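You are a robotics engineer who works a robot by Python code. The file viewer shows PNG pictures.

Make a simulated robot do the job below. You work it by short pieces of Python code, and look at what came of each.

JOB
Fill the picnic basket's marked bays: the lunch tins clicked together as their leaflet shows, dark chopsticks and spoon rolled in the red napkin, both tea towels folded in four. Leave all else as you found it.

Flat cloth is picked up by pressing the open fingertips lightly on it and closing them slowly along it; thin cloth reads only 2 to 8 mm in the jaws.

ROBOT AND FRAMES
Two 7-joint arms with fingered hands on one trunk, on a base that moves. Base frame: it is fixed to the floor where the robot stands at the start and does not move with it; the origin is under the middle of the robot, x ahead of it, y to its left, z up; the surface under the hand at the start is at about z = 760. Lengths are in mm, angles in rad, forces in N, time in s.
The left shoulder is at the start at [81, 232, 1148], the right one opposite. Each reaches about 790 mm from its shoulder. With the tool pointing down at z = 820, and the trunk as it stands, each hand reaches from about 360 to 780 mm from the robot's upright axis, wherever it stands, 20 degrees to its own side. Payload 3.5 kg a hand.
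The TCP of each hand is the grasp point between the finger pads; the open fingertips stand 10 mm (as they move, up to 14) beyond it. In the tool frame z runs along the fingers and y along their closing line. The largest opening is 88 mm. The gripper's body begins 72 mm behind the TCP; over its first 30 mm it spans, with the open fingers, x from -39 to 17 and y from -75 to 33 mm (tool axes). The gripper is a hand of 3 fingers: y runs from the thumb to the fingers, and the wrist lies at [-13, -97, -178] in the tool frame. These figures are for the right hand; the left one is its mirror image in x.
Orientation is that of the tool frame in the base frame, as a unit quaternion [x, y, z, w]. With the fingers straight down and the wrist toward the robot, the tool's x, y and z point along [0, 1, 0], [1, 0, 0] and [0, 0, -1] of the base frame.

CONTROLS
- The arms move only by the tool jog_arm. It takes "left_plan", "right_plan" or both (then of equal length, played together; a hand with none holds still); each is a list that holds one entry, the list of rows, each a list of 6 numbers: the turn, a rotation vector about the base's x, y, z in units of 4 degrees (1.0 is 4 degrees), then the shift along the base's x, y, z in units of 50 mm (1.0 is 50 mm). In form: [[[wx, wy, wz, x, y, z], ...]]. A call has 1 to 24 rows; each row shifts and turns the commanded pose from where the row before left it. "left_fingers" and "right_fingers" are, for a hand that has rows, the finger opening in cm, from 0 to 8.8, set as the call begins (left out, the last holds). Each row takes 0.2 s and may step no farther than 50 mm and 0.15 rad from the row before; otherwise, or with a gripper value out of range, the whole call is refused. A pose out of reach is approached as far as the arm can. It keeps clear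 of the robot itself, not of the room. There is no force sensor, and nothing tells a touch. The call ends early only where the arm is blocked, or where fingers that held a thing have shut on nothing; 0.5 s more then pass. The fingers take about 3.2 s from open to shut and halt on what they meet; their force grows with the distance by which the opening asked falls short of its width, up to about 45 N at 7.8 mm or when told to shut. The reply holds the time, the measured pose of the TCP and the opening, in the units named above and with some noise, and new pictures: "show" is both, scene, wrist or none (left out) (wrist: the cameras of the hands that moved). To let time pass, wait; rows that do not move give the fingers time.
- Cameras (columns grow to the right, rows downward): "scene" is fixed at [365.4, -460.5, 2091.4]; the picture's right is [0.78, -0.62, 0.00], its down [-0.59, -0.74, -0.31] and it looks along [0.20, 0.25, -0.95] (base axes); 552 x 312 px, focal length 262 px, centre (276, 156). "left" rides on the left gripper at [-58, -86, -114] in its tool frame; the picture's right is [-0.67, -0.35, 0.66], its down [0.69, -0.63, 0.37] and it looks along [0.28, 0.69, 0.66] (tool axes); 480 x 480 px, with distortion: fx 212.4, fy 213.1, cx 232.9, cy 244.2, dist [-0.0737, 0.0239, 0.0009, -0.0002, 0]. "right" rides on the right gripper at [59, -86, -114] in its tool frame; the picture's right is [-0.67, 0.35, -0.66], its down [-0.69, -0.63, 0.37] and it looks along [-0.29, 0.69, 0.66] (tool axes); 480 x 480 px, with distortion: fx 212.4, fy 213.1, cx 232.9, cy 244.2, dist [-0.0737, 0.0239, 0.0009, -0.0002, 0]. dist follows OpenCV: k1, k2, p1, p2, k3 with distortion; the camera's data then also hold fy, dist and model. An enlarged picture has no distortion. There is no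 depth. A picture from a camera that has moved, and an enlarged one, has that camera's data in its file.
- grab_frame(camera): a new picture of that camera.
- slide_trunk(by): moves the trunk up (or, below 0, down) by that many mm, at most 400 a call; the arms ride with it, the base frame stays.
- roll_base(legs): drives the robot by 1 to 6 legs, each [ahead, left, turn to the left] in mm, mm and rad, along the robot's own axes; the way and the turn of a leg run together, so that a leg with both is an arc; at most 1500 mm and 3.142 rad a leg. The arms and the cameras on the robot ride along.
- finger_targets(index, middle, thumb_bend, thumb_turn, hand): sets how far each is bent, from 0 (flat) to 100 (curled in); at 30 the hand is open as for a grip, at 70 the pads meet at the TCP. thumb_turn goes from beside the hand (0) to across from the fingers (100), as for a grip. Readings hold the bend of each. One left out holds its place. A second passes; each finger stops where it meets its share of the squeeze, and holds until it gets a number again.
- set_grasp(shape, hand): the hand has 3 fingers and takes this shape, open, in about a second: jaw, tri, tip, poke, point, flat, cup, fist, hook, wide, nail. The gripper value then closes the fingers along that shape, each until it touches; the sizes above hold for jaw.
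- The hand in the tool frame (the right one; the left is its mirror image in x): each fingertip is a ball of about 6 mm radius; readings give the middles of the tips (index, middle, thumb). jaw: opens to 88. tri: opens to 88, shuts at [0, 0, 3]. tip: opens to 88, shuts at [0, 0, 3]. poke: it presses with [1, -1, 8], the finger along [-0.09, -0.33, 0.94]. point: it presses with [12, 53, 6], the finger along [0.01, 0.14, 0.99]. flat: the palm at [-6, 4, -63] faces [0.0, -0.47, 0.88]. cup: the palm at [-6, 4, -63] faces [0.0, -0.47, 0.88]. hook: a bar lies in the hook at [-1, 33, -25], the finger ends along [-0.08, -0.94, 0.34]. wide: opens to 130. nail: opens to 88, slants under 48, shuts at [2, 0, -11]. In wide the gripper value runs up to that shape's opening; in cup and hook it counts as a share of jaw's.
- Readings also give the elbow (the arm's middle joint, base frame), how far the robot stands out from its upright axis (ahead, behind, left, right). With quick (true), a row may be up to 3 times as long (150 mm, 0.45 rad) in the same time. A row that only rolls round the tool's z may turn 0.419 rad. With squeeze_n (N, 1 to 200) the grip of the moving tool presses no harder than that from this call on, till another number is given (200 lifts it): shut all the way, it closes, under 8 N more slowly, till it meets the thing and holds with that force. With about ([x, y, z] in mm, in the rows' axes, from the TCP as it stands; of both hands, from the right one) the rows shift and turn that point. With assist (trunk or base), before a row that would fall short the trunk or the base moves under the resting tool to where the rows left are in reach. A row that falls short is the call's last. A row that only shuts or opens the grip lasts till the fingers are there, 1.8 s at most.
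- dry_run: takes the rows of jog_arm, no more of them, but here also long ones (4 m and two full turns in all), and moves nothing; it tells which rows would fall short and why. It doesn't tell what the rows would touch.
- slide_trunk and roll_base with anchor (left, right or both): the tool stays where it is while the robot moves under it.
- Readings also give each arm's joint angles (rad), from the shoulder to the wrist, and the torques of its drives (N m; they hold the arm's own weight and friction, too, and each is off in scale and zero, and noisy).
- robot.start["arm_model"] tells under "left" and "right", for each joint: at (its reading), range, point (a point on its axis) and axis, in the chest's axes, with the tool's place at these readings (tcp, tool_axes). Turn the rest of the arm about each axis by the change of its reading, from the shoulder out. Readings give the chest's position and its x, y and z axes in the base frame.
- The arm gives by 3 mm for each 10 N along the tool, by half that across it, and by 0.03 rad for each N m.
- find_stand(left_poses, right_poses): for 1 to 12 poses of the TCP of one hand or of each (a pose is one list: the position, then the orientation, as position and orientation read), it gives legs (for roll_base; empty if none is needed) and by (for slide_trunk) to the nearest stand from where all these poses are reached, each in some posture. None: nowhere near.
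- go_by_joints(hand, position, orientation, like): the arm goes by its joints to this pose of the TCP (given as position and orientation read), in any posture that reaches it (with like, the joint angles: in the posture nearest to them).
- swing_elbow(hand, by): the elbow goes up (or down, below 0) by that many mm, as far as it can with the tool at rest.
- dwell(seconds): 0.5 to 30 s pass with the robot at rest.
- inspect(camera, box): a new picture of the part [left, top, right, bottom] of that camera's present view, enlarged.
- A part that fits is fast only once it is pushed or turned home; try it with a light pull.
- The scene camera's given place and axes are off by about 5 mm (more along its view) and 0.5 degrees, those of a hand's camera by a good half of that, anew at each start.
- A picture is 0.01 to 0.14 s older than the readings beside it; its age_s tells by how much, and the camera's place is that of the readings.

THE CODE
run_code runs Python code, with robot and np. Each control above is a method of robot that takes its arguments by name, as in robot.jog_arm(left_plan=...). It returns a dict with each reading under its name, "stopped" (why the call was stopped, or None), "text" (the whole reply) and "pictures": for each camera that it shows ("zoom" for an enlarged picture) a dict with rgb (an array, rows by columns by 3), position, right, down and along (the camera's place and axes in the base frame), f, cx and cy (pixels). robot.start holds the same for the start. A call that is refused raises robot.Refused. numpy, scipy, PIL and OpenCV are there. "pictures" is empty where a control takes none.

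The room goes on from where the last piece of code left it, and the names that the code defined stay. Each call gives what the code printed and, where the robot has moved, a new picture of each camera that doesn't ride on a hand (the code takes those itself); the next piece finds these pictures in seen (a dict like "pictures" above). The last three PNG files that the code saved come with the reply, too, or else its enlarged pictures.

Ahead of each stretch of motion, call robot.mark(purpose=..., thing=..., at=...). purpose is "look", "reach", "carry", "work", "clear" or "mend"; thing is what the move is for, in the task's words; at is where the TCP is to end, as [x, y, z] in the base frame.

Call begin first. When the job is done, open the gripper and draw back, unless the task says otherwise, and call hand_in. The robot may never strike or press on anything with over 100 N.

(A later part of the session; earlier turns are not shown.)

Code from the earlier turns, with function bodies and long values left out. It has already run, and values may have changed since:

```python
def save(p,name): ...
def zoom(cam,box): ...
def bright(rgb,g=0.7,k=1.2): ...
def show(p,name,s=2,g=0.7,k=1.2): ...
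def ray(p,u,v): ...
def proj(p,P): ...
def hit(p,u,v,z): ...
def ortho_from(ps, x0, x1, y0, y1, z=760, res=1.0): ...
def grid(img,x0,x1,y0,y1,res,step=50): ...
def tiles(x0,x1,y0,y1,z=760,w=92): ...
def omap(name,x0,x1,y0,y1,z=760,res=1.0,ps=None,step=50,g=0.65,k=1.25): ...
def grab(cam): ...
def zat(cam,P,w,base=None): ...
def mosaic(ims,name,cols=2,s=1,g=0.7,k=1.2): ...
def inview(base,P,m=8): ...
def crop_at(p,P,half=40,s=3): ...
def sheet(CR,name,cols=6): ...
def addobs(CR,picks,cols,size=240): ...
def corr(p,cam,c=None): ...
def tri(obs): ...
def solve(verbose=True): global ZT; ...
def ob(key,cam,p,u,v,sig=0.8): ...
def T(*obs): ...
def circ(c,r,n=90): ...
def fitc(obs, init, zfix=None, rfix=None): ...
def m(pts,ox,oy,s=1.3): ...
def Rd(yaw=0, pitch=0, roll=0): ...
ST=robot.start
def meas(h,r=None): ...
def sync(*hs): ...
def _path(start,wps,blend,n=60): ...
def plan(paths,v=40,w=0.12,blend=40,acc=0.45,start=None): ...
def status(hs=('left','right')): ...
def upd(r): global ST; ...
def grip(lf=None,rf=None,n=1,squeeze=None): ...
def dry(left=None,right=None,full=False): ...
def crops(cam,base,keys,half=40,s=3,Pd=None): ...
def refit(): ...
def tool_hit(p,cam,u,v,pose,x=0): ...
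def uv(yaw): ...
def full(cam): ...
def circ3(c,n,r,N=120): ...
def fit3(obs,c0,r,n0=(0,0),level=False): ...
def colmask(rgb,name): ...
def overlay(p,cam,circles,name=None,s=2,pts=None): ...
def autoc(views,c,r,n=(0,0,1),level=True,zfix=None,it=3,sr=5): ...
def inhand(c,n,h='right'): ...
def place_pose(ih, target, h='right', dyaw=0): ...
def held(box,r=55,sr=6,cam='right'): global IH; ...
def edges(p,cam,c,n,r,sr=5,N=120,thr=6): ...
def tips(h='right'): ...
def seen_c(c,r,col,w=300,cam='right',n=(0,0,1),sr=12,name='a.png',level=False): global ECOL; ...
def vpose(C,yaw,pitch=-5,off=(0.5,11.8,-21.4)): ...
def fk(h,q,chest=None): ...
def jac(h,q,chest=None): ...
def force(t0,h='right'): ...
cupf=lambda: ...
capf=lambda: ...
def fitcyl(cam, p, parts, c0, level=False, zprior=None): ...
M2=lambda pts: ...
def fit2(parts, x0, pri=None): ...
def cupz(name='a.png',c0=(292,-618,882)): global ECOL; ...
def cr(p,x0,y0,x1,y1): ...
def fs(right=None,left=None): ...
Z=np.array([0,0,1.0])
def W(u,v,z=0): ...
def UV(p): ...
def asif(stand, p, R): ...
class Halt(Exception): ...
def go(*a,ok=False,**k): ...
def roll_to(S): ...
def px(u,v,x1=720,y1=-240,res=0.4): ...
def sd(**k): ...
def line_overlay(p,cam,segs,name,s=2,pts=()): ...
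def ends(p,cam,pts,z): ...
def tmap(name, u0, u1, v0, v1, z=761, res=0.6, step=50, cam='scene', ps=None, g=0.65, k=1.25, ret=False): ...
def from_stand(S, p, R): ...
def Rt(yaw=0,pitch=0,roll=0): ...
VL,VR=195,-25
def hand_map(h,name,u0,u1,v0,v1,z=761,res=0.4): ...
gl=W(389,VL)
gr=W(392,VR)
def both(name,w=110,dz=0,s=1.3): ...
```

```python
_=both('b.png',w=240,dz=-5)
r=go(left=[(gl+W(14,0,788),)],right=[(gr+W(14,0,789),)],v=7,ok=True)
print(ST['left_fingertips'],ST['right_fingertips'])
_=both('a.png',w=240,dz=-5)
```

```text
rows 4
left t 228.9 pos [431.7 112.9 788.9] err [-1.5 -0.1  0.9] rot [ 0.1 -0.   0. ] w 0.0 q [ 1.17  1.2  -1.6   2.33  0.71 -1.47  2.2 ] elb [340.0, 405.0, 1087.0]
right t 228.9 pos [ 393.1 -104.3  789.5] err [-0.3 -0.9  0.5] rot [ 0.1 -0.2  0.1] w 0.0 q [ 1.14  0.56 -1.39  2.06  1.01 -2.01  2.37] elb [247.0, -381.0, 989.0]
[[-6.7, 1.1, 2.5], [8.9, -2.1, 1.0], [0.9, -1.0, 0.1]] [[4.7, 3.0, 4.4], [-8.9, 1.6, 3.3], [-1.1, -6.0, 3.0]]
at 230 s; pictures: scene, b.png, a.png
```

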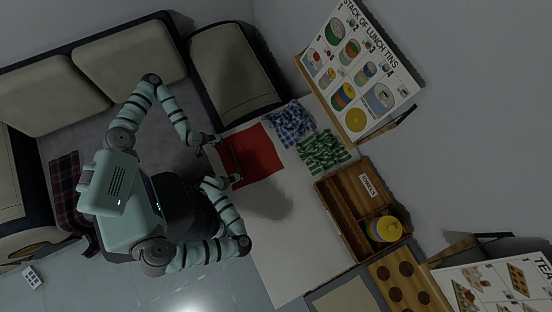

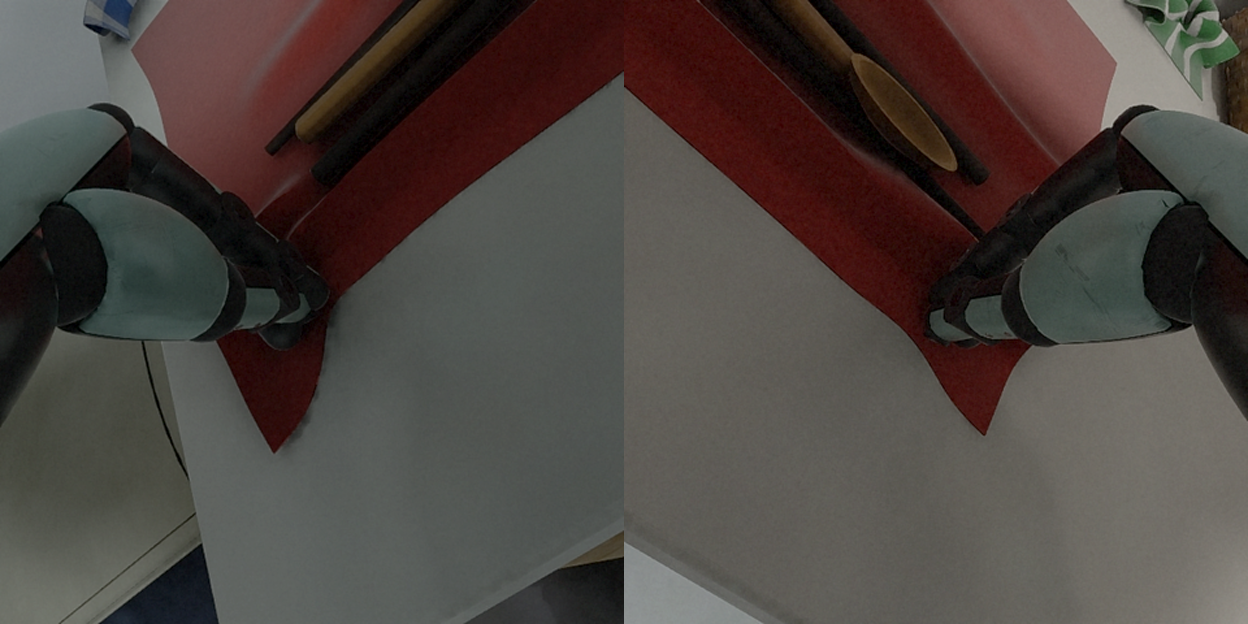

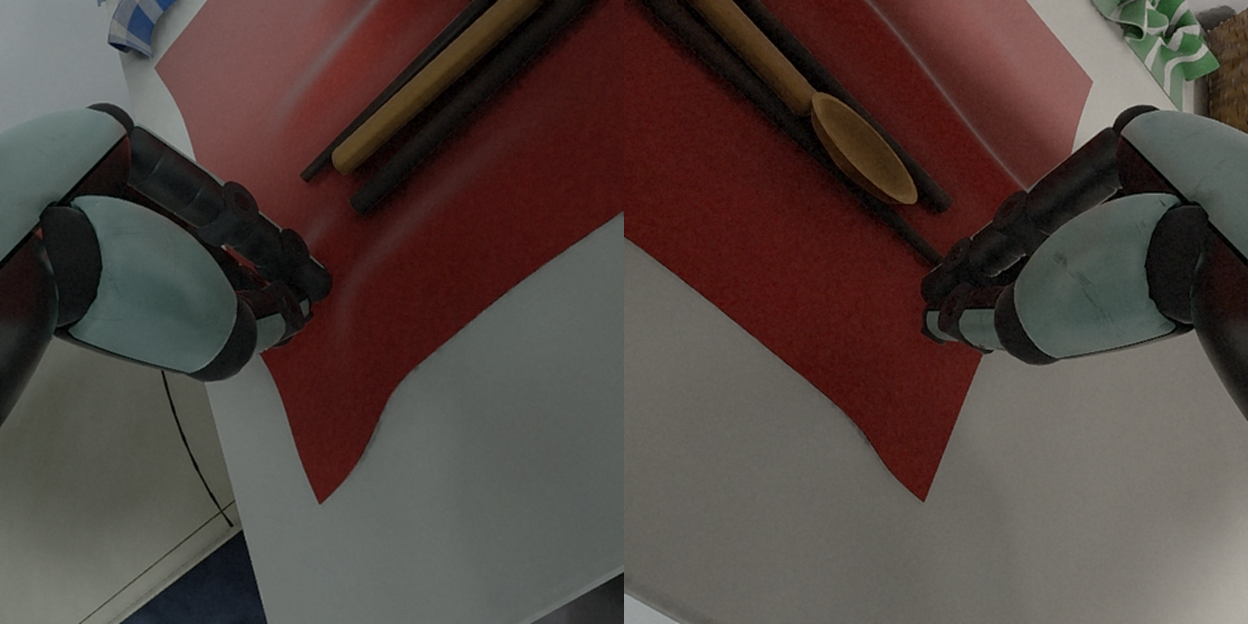

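```python
_=tmap('a.png',320,520,-100,270,z=761,res=0.33,step=25)
_=tmap('b.png',650,1040,-230,290,z=772,res=0.4)
ims=[zat('left',W(380,180,760),150),zat('right',W(380,-10,760),150)]; mosaic(ims,'c.png',s=1.4,g=0.6,k=1.5)
```

```text
at 231 s; pictures: a.png, b.png, c.png
```

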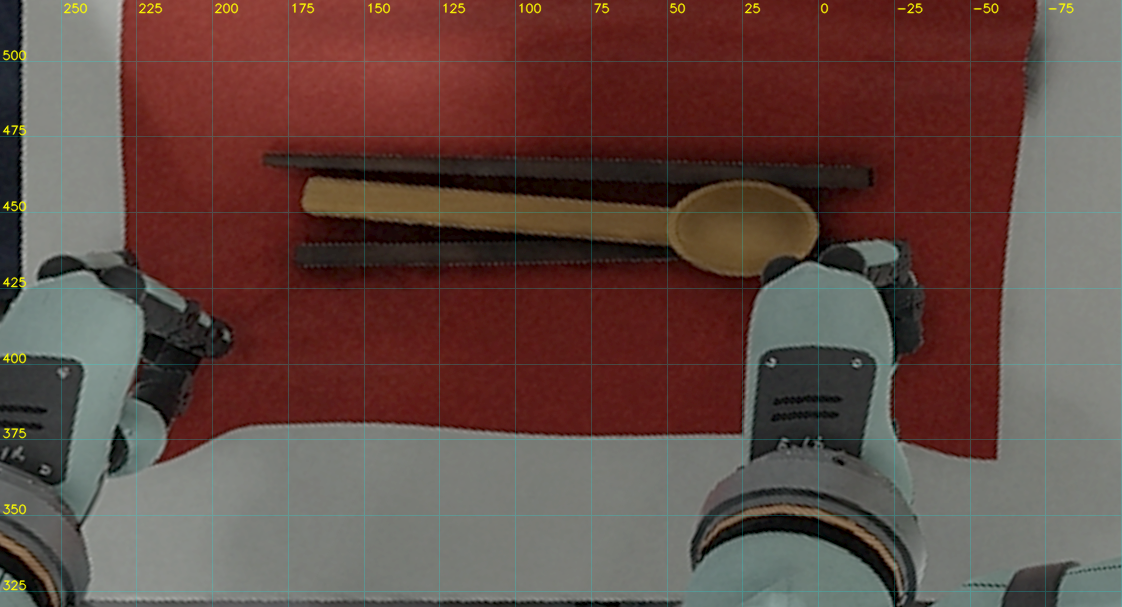

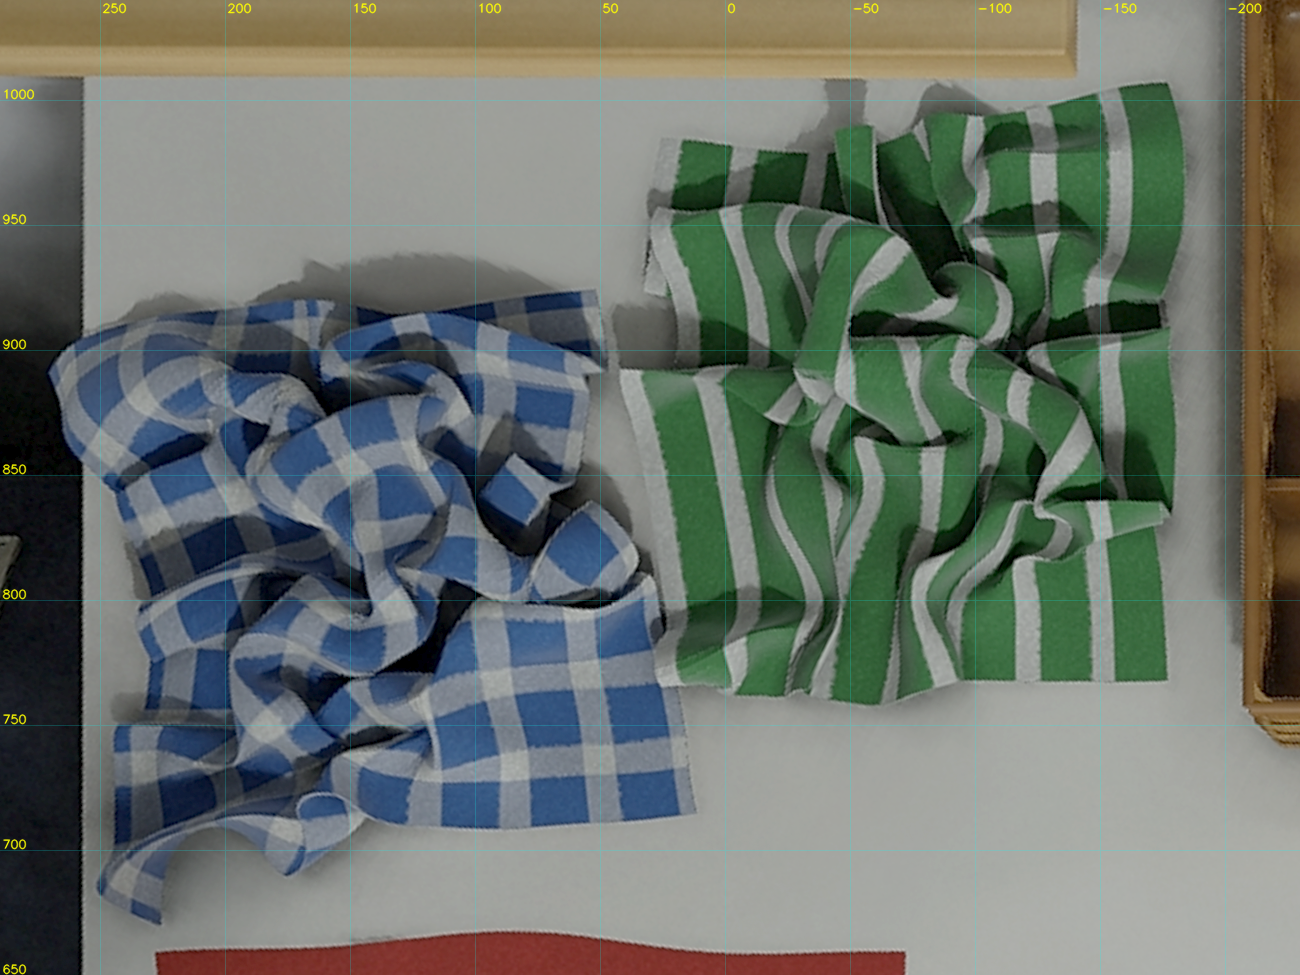

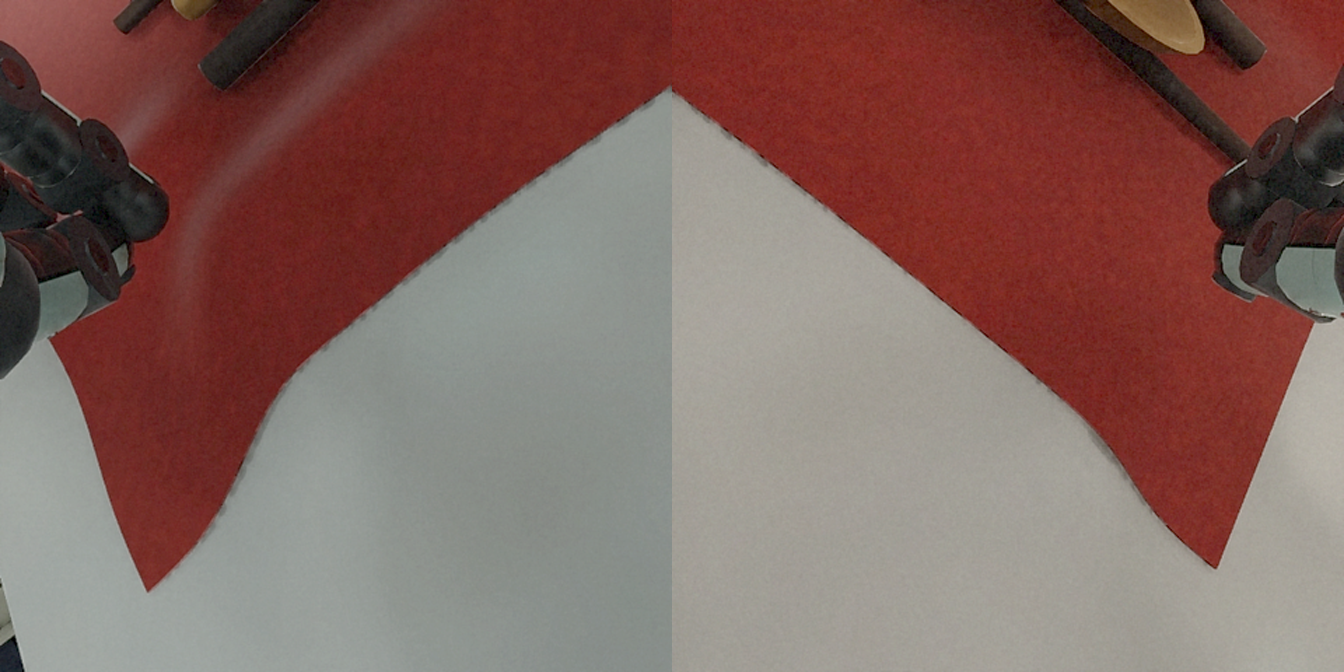

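```python
robot.mark(purpose='mend',thing='red napkin',at=W(405,-42,769).round().tolist())
gl=W(404,207); gr=W(404,-43)
r=go(left=[(gl+783*Z,Rt(0,-1))],right=[(gr+783*Z,Rt(0,-1))],lf=42,rf=42,v=2,post=1,ok=True,squeeze=20)
tl,tr=ST['left_joint torques'],ST['right_joint torques']
r=go(left=[(gl+773*Z,),(gl+765.8*Z,)],right=[(gr+773*Z,),(gr+766.8*Z,)],v=[8,2.5],blend=0)
print([(UV(t).tolist(),t[2]) for t in tips('left')],[(UV(t).tolist(),t[2]) for t in tips('right')],force(tl,'left'),force(tr))
_=both('a.png',w=130,dz=-5)
robot.mark(purpose='work',thing='red napkin',at=W(520,-42,785).round().tolist())
r=go(left=[(gl+W(9,0,766),)],right=[(gr+W(9,0,767),)],lf=18,rf=18,v=2,post=1)
print(ST['left_fingertips'],ST['right_fingertips'])
_=both('b.png',w=130,dz=-5)
```

```text
rows 11
left t 233.5 pos [434.3 124.3 783.8] err [-2.2 -0.3  0.8] rot [ 0.  -0.2 -0.1] w 42.7 q [ 1.2   1.24 -1.62  2.31  0.74 -1.38  2.14] elb [338.0, 410.0, 1097.0]
right t 233.5 pos [ 387.  -121.5  783.9] err [-1.  -0.8  0.9] rot [ 0.2 -0.2  0.1] w 41.3 q [ 1.13  0.62 -1.38  2.08  1.02 -1.94  2.32] elb [239.0, -398.0, 993.0]
rows 5
left t 234.7 pos [434.5 124.2 770.1] err [-2.  -0.4  4.3] rot [ 0.1 -0.8 -0.1] w 42.4 q [ 1.16  1.21 -1.63  2.27  0.69 -1.37  2.15] elb [338.0, 408.0, 1086.0]
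right t 234.7 pos [ 387.2 -121.7  770.6] err [-0.8 -1.   3.8] rot [-0.3 -0.3  0.1] w 41.7 q [ 1.11  0.6  -1.4   2.04  0.98 -1.91  2.3 ] elb [236.0, -395.0, 986.0]
[([429.2, 201.3], np.float64(767.4)), ([429.4, 215.2], np.float64(767.5)), ([374.4, 205.7], np.float64(767.6))] [([430.1, -39.1], np.float64(766.8)), ([430.7, -54.2], np.float64(767.5)), ([376.1, -44.4], np.float64(768.2))] [ 0.1 -1.9 -9.5] [ -0.1   0.5 -11.6]
rows 6
left t 236.4 pos [443.4 122.3 769.2] err [-1.9 -0.5  3.2] rot [ 0.  -0.4 -0.1] w 12.0 q [ 1.17  1.2  -1.62  2.24  0.71 -1.34  2.12] elb [340.0, 405.0, 1087.0]
right t 236.4 pos [ 396.  -123.5  768.8] err [-0.8 -1.1  1.8] rot [ 0.1 -0.1  0. ] w 9.9 q [ 1.11  0.61 -1.39  2.02  0.97 -1.87  2.26] elb [237.0, -396.0, 988.0]
[[-4.5, 8.1, 2.4], [8.7, 10.4, 1.7], [-0.9, -5.9, 0.0]] [[4.4, 6.8, 2.5], [-8.6, 9.1, 2.1], [0.1, -5.5, 1.4]]
at 237 s; pictures: scene, a.png, b.png
```

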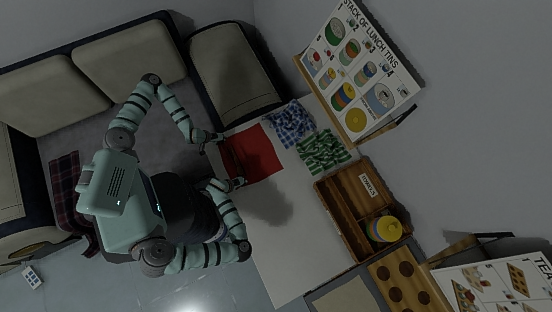

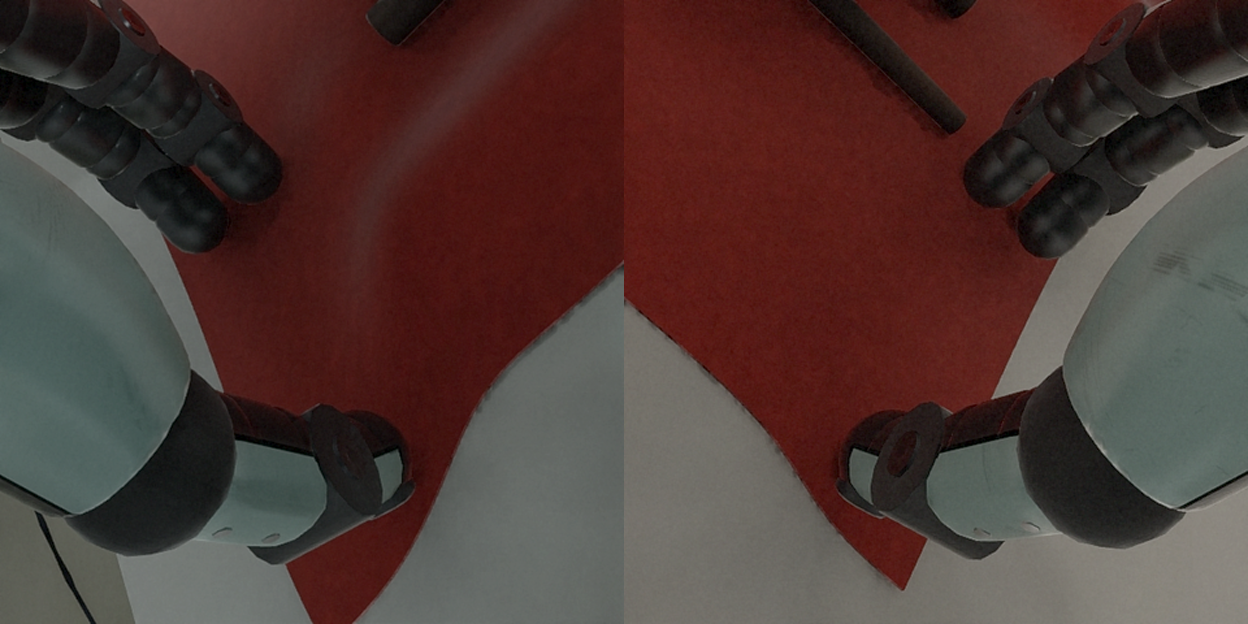

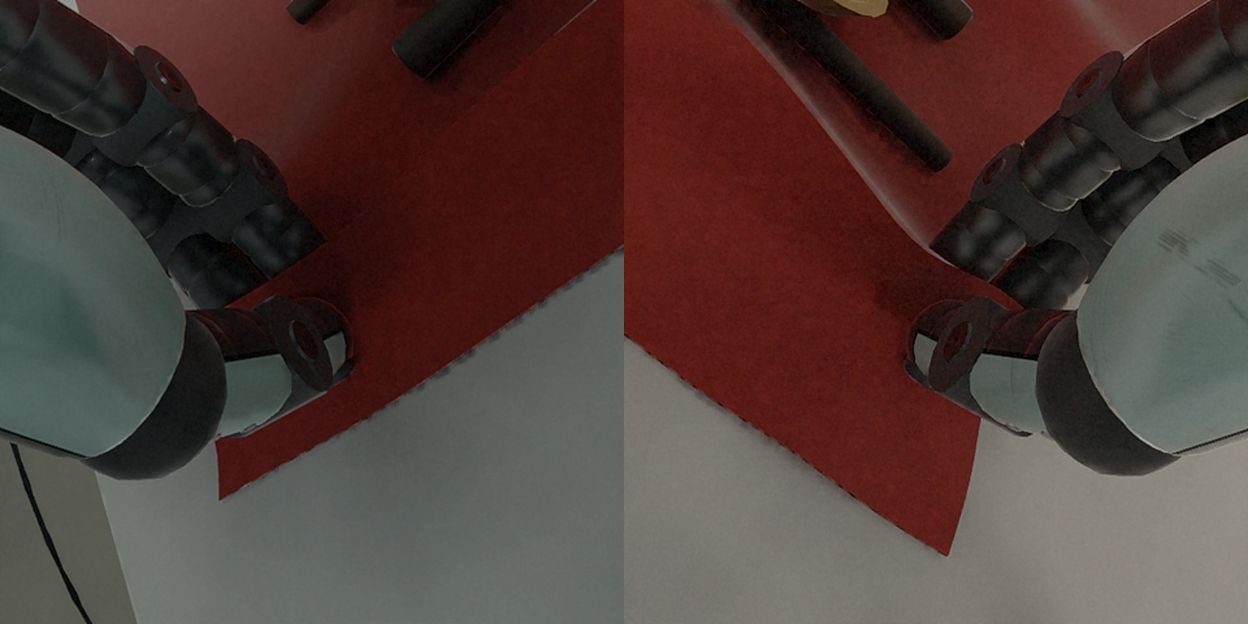

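```python
r=go(left=[(gl+W(10,0,767.5),)],right=[(gr+W(10,0,768),)],lf=0,rf=0,squeeze=15,v=0.6,post=2,ok=True)
print(ST['left_fingertips'],ST['right_fingertips'])
_=both('b.png',w=130,dz=-5)
r=go(left=[(gl+W(14,0,790),)],right=[(gr+W(14,0,790),)],v=6,ok=True)
print(ST['left_fingertips'],ST['right_fingertips'])
_=both('a.png',w=220,dz=-5)
```

```text
rows 6
left t 239.9 pos [444.  122.4 769.7] err [-2.3 -0.2  2.2] rot [ 0.  -0.4 -0.1] w 3.8 q [ 1.18  1.21 -1.62  2.24  0.71 -1.34  2.12] elb [340.0, 406.0, 1088.0]
right t 239.9 pos [ 397.1 -124.1  769. ] err [-0.7 -1.5  1. ] rot [ 0.1 -0.   0.1] w 6.9 q [ 1.13  0.61 -1.4   2.02  0.98 -1.86  2.27] elb [240.0, -397.0, 991.0]
[[-4.0, 5.2, 3.4], [9.8, 6.8, 2.3], [-0.1, -6.7, 1.2]] [[6.0, 5.5, 1.6], [-9.3, 5.7, 0.9], [-0.5, -3.9, 0.4]]
rows 5
left t 241.3 pos [448.1 121.6 790.9] err [-2.1 -0.3  0.9] rot [ 0.  -0.2 -0.1] w 3.6 q [ 1.22  1.24 -1.6   2.28  0.78 -1.36  2.1 ] elb [340.0, 408.0, 1101.0]
right t 241.3 pos [ 400.5 -124.6  790.5] err [-1.2 -1.2  0.5] rot [ 0.1 -0.   0.1] w 5.7 q [ 1.16  0.63 -1.36  2.05  1.05 -1.91  2.28] elb [244.0, -399.0, 1001.0]
[[-3.9, 5.2, 1.9], [9.8, 6.8, 2.3], [-0.1, -6.7, 1.2]] [[4.5, 5.4, 2.4], [-8.5, 4.9, 1.8], [-0.8, -3.7, 0.1]]
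at 241 s; pictures: scene, b.png, a.png
```

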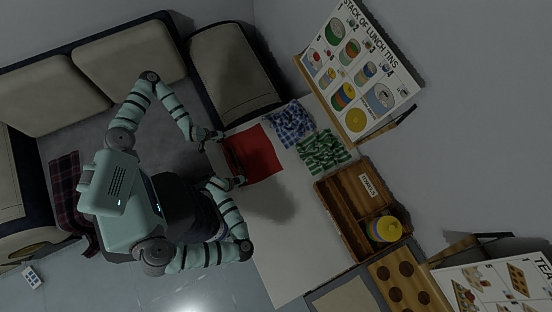

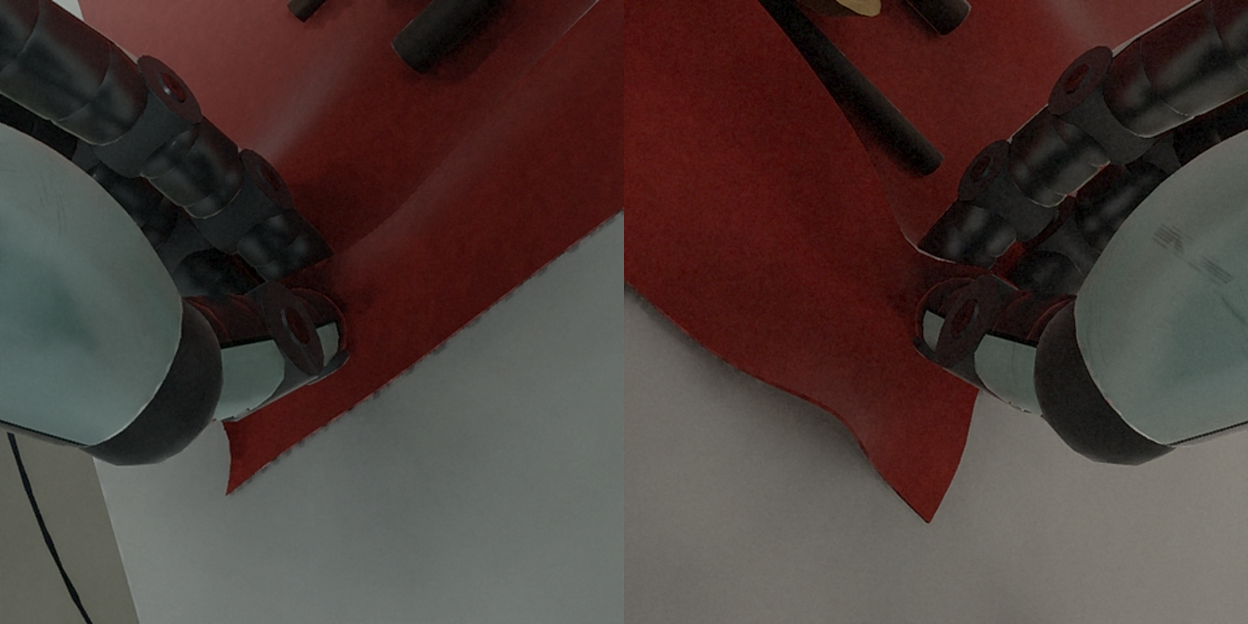

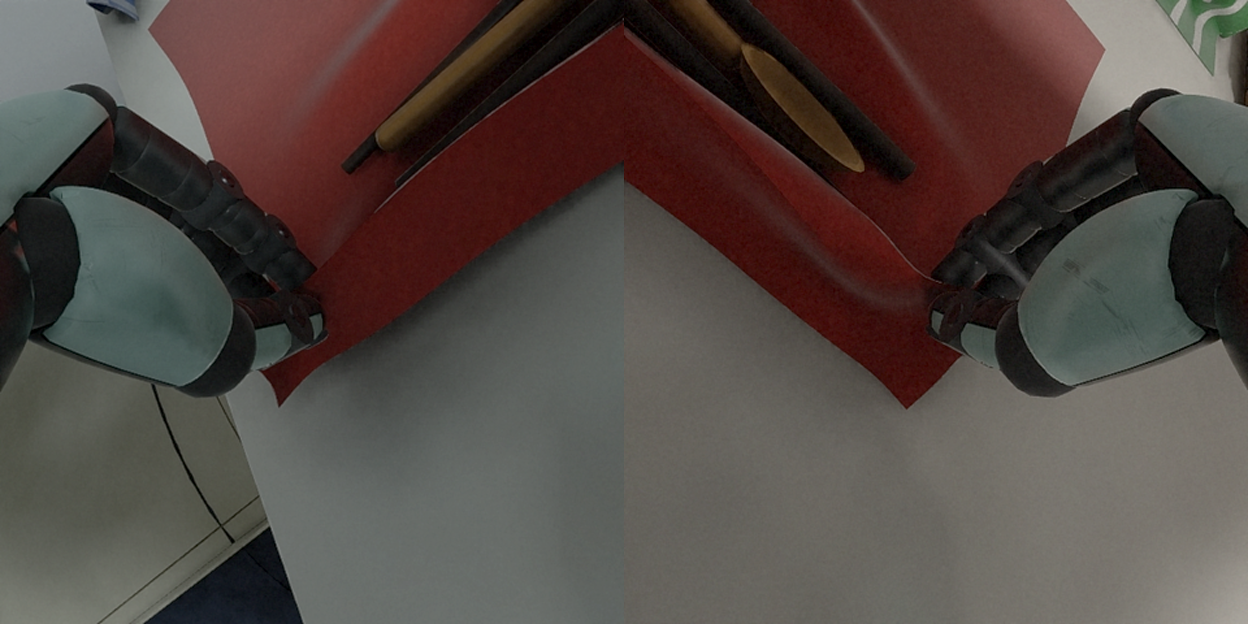

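```python
VL,VR=208,-44
def two(pts,vl=None,vr=None,yl=0,yr=0):
    vl=VL if vl is None else vl; vr=VR if vr is None else vr
    return dict(left=[(W(u,vl,z),Rt(yl,pi)) for u,z,pi in pts],right=[(W(u,vr,z),Rt(yr,pi)) for u,z,pi in pts])
print(sd(**two([(455,815,-10),(490,826,-22),(520,815,-35),(536,782,-45)])))
r=go(**two([(455,815,-10),(488,825,-22)]),v=9,blend=20,ok=True)
print(ST['left_fingertips'],ST['right_fingertips'])
_=both('a.png',w=260,dz=-25); _=tmap('b.png',320,700,-110,280,z=765,res=0.5)
```

```text
every row is in reach
rows 10
left t 243.8 pos [517.2 108.5 826. ] err [-1.9 -0.8  1. ] rot [-0.1 -0.2 -0. ] w 2.7 q [ 1.5   1.14 -1.6   1.83  1.6  -1.22  1.48] elb [375.0, 362.0, 1145.0]
right t 243.8 pos [ 469.3 -138.7  825.6] err [-0.9 -0.8  0.6] rot [ 0.1 -0.2  0.1] w 5.7 q [ 1.32  0.59 -1.18  1.62  1.56 -1.76  1.81] elb [274.0, -382.0, 1045.0]
[[-6.9, 5.2, 3.0], [9.8, 6.8, 2.3], [-0.3, -5.1, 1.1]] [[4.5, 5.4, 2.4], [-8.5, 4.9, 1.8], [0.5, -3.7, 0.2]]
at 244 s; pictures: scene, a.png, b.png
```

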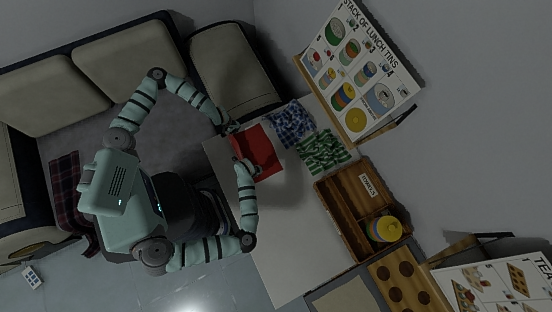

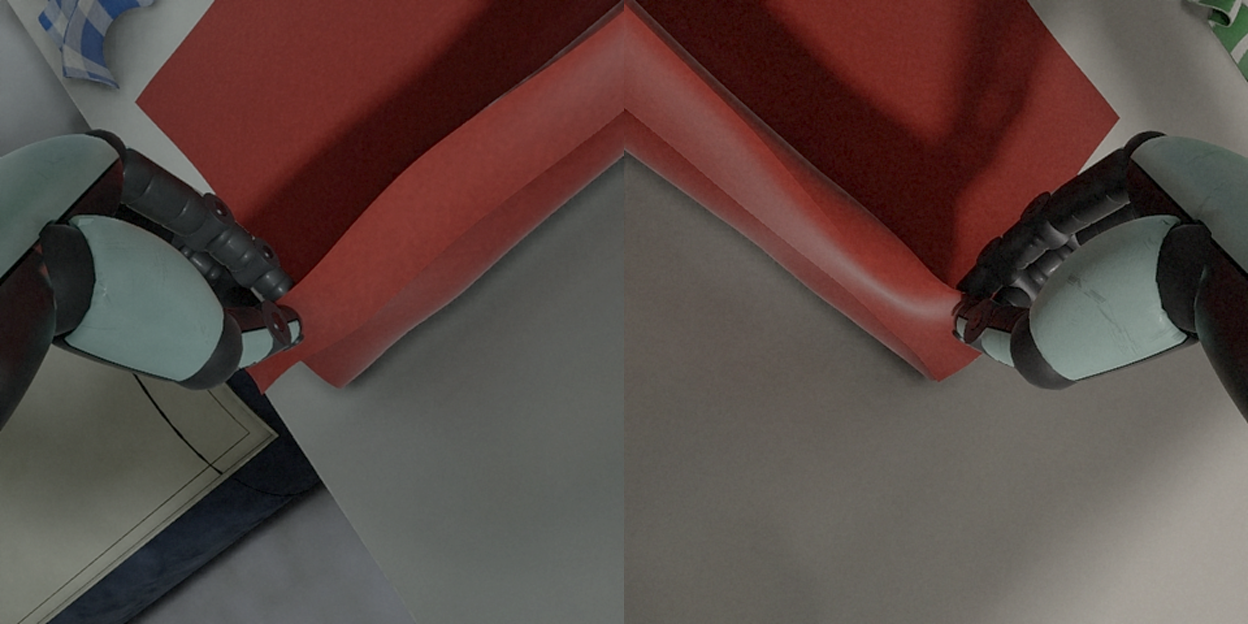

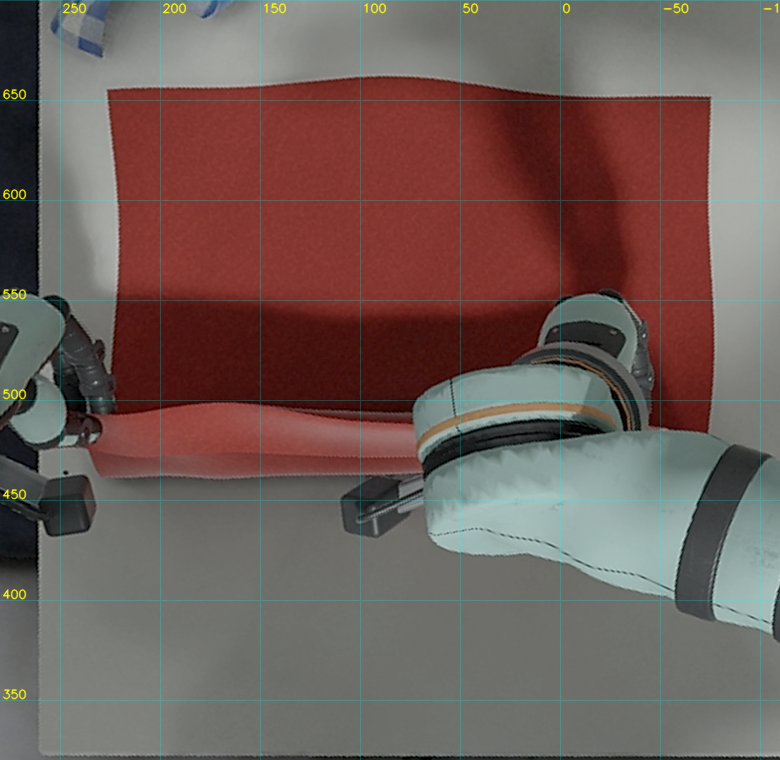

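```python
r=go(**two([(512,808,-35),(520,783,-45)]),v=9,blend=15,ok=True)
_=both('b.png',w=260,dz=-10)
robot.mark(purpose='clear',thing='red napkin',at=W(545,VR,840).round().tolist())
r=go(**two([(526,800,-45),(545,840,-30)]),lf=30,rf=30,pre=3,v=[6,18],ok=True)
_=both('a.png',w=300,dz=-60); _=tmap('c.png',320,700,-110,280,z=768,res=0.5)
```

```text
rows 7
left t 246.2 pos [548.  101.9 783.9] err [-2.5 -1.1  0.9] rot [-0.2 -0.2  0.1] w 2.7 q [ 1.45  0.81 -1.58  1.15  2.17 -1.5   1.04] elb [404.0, 280.0, 1095.0]
right t 246.2 pos [ 501.2 -144.9  783.3] err [-0.4 -0.7  0.3] rot [0. 0. 0.] w 2.7 q [ 1.37  0.3  -1.12  0.83  1.89 -1.84  1.33] elb [298.0, -296.0, 1033.0]
rows 11
left t 249.7 pos [573.   98.  841.2] err [-2.  -0.2  1.2] rot [-0.2  0.3 -0.2] w 28.6 q [ 1.56  0.97 -1.59  1.42  1.96 -1.34  1.17] elb [397.0, 314.0, 1142.0]
right t 249.7 pos [ 525.5 -149.6  840.4] err [-0.6 -0.6  0.4] rot [ 0.1 -0.1  0.1] w 30.8 q [ 1.41  0.46 -1.13  1.18  1.74 -1.77  1.51] elb [296.0, -339.0, 1061.0]
at 250 s; pictures: scene, b.png, a.png, c.png
```

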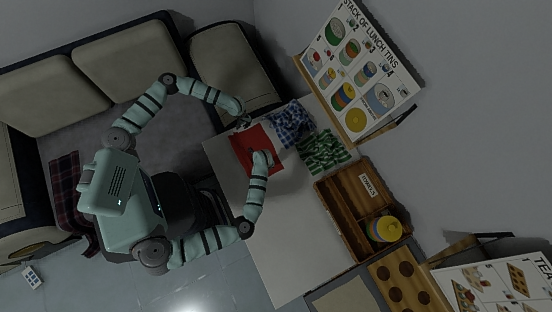

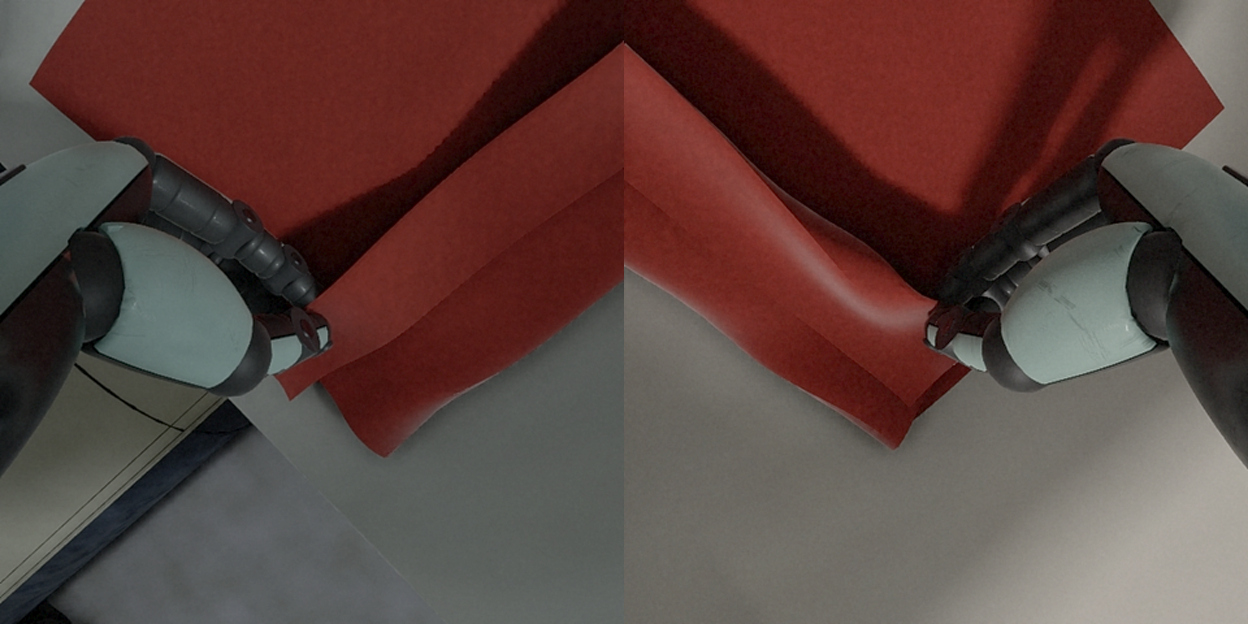

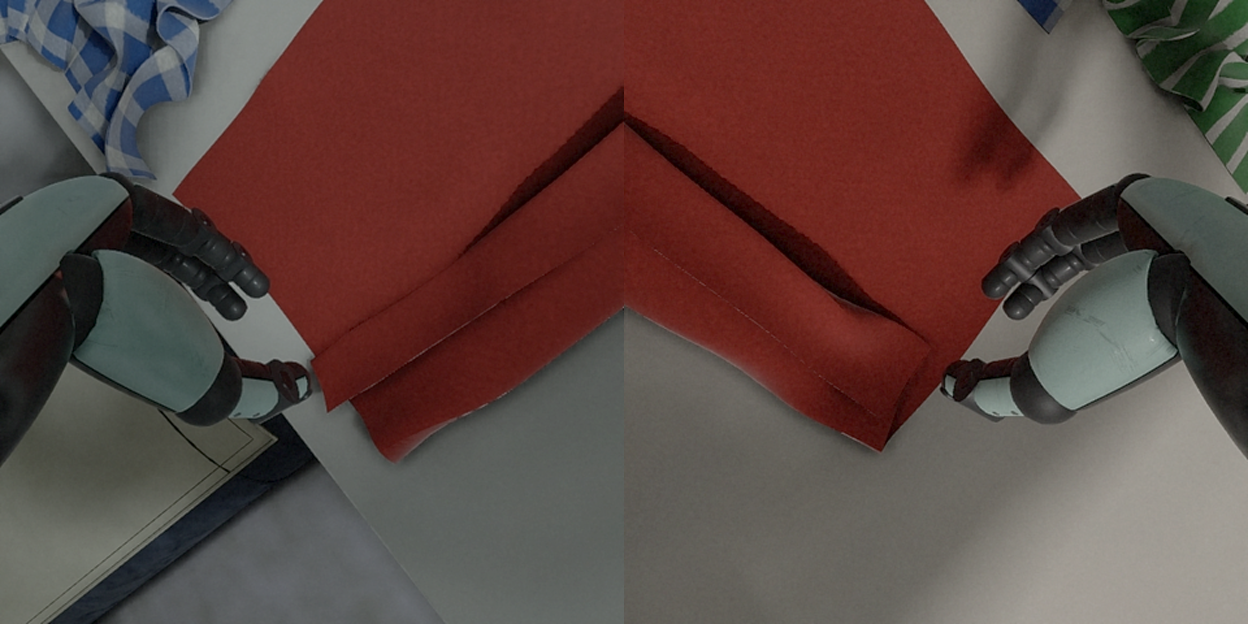

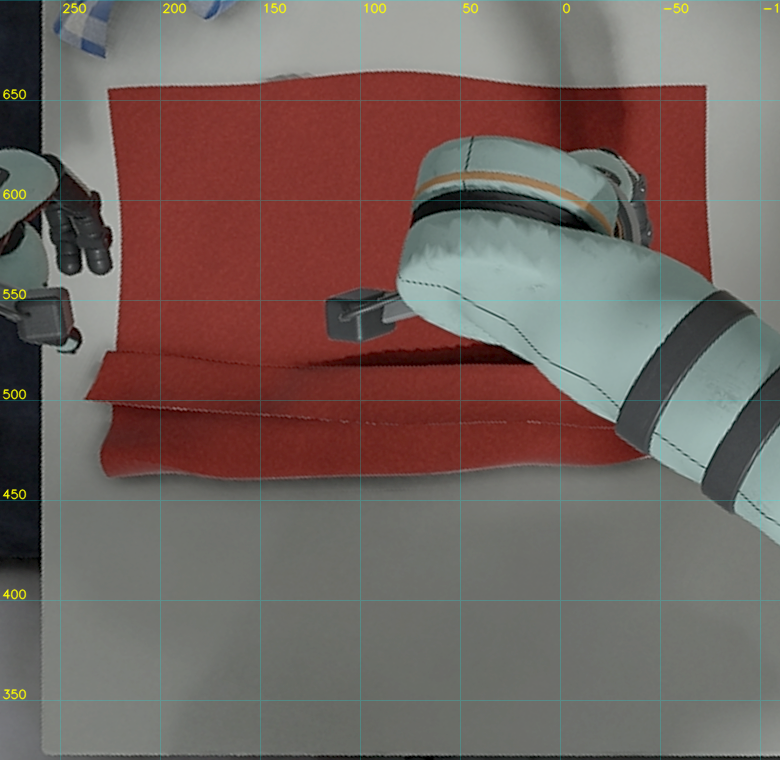

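```python
YP=55
def pinch_pose(f,yaw,op=42): 
    # TCP so that the finger pair touches at table point f (u,v)
    d=np.array([np.cos(np.radians(yaw)),np.sin(np.radians(yaw))]); return np.array(f)-d*(op/2+6),d
fl,dl=pinch_pose((648,172),-YP); fr,dr=pinch_pose((648,-20),YP); print(fl,fr)
print(sd(left=[(W(*fl,795),Rt(-YP,-1)),(W(*fl,766),),(W(*(fl+14*dl),766),),(W(510,185,885),),(W(375,185,778),)],right=[(W(*fr,795),Rt(YP,-1)),(W(*fr,766),),(W(*(fr+14*dr),766),),(W(510,-32,885),),(W(375,-32,778),)]))
robot.mark(purpose='reach',thing='red napkin',at=W(*fr,767).round().tolist())
r=go(left=[(W(fl[0]-10,fl[1],825),Rt(-YP,-1)),(W(*fl,785),)],right=[(W(fr[0]-10,fr[1],825),Rt(YP,-1)),(W(*fr,785),)],lf=42,rf=42,v=[30,15],blend=20,squeeze=20)
def tuv(h): return [(float(UV(t)[0]),float(UV(t)[1]),float(t[2])) for t in tips(h)]
print(tuv('left'),tuv('right'))
_=hand_map('left','a.png',560,700,100,270); _=hand_map('right','b.png',560,700,-110,60)
```

```text
[632.51343622 194.1171052 ] [632.51343622 -42.1171052 ]
every row is in reach
rows 13
left t 253.4 pos [656.6  67.1 785.6] err [-1.6 -0.5  0.6] rot [-0.  -0.1 -0.1] w 39.8 q [ 1.2   0.78 -1.11  1.    2.02 -0.96 -0.48] elb [385.0, 299.0, 1040.0]
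right t 253.4 pos [ 611.4 -164.9  785.7] err [-0.9 -0.7  0.7] rot [-0.   0.2 -0.2] w 41.0 q [ 1.22  0.37 -0.86  0.86  1.55 -1.07 -0.16] elb [278.0, -328.0, 1005.0]
[(642.2, 168.1, 780.9), (653.6, 177.0, 781.5), (615.3, 216.6, 783.1)] [(643.1, -18.0, 782.3), (654.3, -25.7, 781.6), (615.2, -64.9, 782.6)]
at 253 s; pictures: scene, a.png, b.png
```

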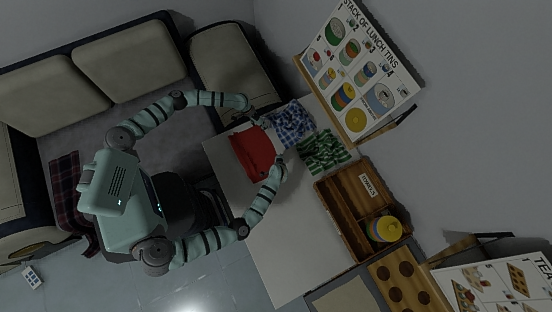

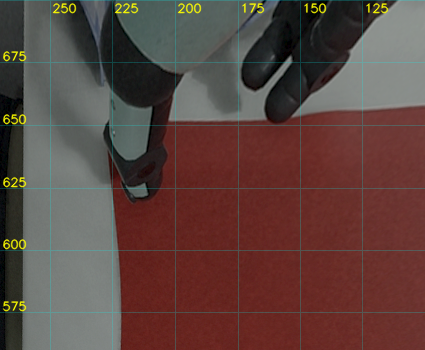

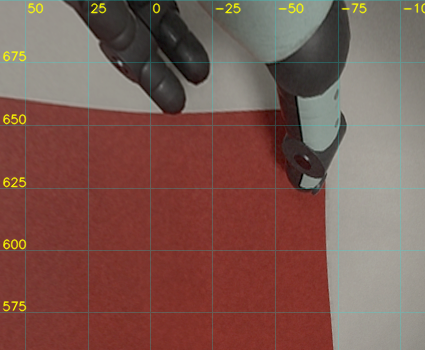

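```python
import inspect as _i
status()
print(tuv('left'),tuv('right'))
print(fl,fr,dl,dr,YP)
tmap('m0.png',330,800,-200,300,762,2,50)
both('b0.png',200,0)
```

```text
left t 253.4 pos [656.6  67.1 785.6] err [-1.6 -0.5  0.6] rot [-0.  -0.1 -0.1] w 39.8 q [ 1.2   0.78 -1.11  1.    2.02 -0.96 -0.48] elb [385.0, 299.0, 1040.0]
right t 253.4 pos [ 611.4 -164.9  785.7] err [-0.9 -0.7  0.7] rot [-0.   0.2 -0.2] w 41.0 q [ 1.22  0.37 -0.86  0.86  1.55 -1.07 -0.16] elb [278.0, -328.0, 1005.0]
[(642.2, 168.1, 780.9), (653.6, 177.0, 781.5), (615.3, 216.6, 783.1)] [(643.1, -18.0, 782.3), (654.3, -25.7, 781.6), (615.2, -64.9, 782.6)]
[632.51343622 194.1171052 ] [632.51343622 -42.1171052 ] [ 0.57357644 -0.81915204] [0.57357644 0.81915204] 55
at 253 s; pictures: m0.png, b0.png
```

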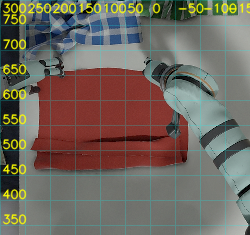

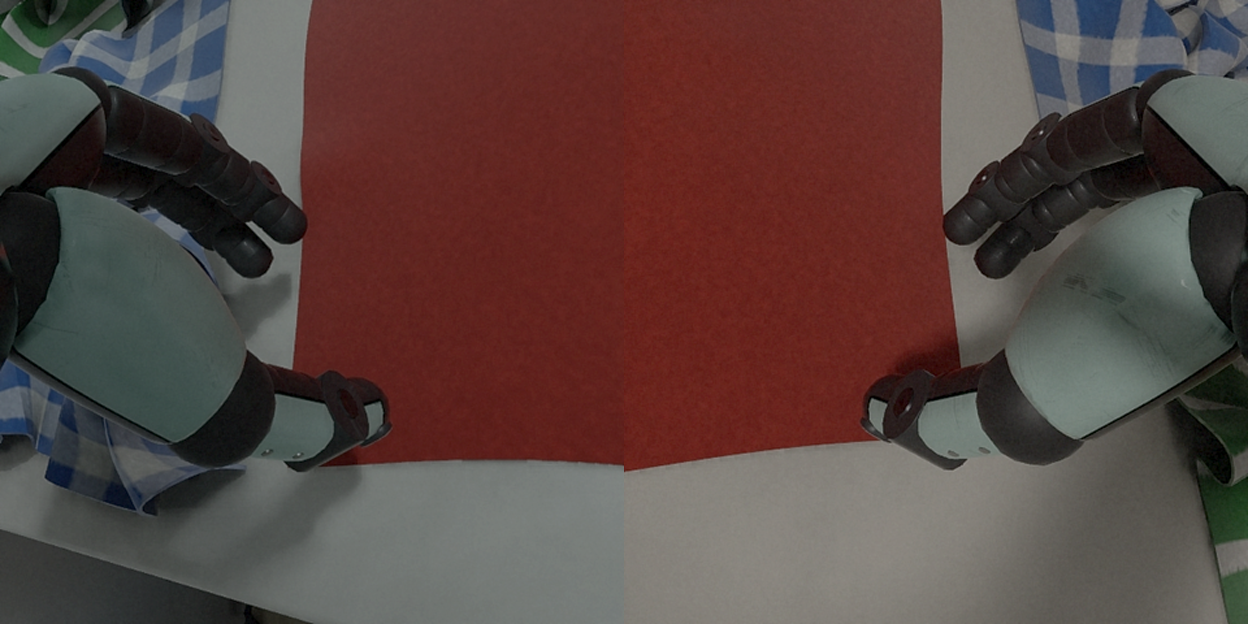

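```python
robot.mark(purpose='reach',thing='red napkin, far corners',at=W(630,-42,767).tolist())
fl2=fl+np.array([-3,0]); fr2=fr+np.array([-1,0])
RL=Rt(-55,-1); RR=Rt(55,-1)
t0l=None
print({k:type(v) for k,v in ST.items()} if isinstance(ST,dict) else ST)
import copy
S0=copy.deepcopy(ST)
go(left=[(W(*fl2,774),RL),(W(*fl2,766),RL)],right=[(W(*fr2,774),RR),(W(*fr2,767),RR)],v=[8,4],squeeze=20)
print(tuv('left'),tuv('right'))
both('b0.png',200,0)
```

```text
{'stopped': <class 'NoneType'>, 'text': <class 'str'>, 't': <class 'float'>, 'left_position': <class 'list'>, 'left_orientation': <class 'list'>, 'left_grip_width': <class 'float'>, 'left_shape': <class 'str'>, 'left_bend': <class 'list'>, 'left_fingertips': <class 'list'>, 'left_joint angles': <class 'list'>, 'left_joint torques': <class 'list'>, 'left_elbow': <class 'list'>, 'right_position': <class 'list'>, 'right_orientation': <class 'list'>, 'right_grip_width': <class 'float'>, 'right_shape': <class 'str'>, 'right_bend': <class 'list'>, 'right_fingertips': <class 'list'>, 'right_joint angles': <class 'list'>, 'right_joint torques': <class 'list'>, 'right_elbow': <class 'list'>, "left joints allow a turn about the tool's z of": <class 'list'>, "right joints allow a turn about the tool's z of": <class 'list'>, 'trunk travel left (down, up)': <class 'list'>, 'robot x, y, heading': <class 'list'>, 'stands out': <class 'list'>, 'chest position': <class 'list'>, 'chest axes': <class 'list'>, 'pictures': <class 'dict'>}
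rows 4
left t 254.6 pos [653.5  67.4 769.1] err [-1.7 -0.7  3.1] rot [-0.3 -0.4 -0.1] w 39.8 q [ 1.18  0.77 -1.14  0.96  2.04 -0.91 -0.53] elb [384.0, 296.0, 1033.0]
right t 254.6 pos [ 610.5 -165.   770.5] err [-0.8 -1.   3.5] rot [-0.  -0.  -0.2] w 41.2 q [ 1.21  0.34 -0.86  0.81  1.54 -1.04 -0.22] elb [277.0, -322.0, 999.0]
[(639.1, 167.8, 764.5), (650.3, 176.1, 766.7), (612.2, 216.3, 766.4)] [(642.2, -18.3, 767.1), (653.4, -26.0, 766.5), (614.4, -65.2, 767.3)]
at 255 s; pictures: scene, b0.png
```

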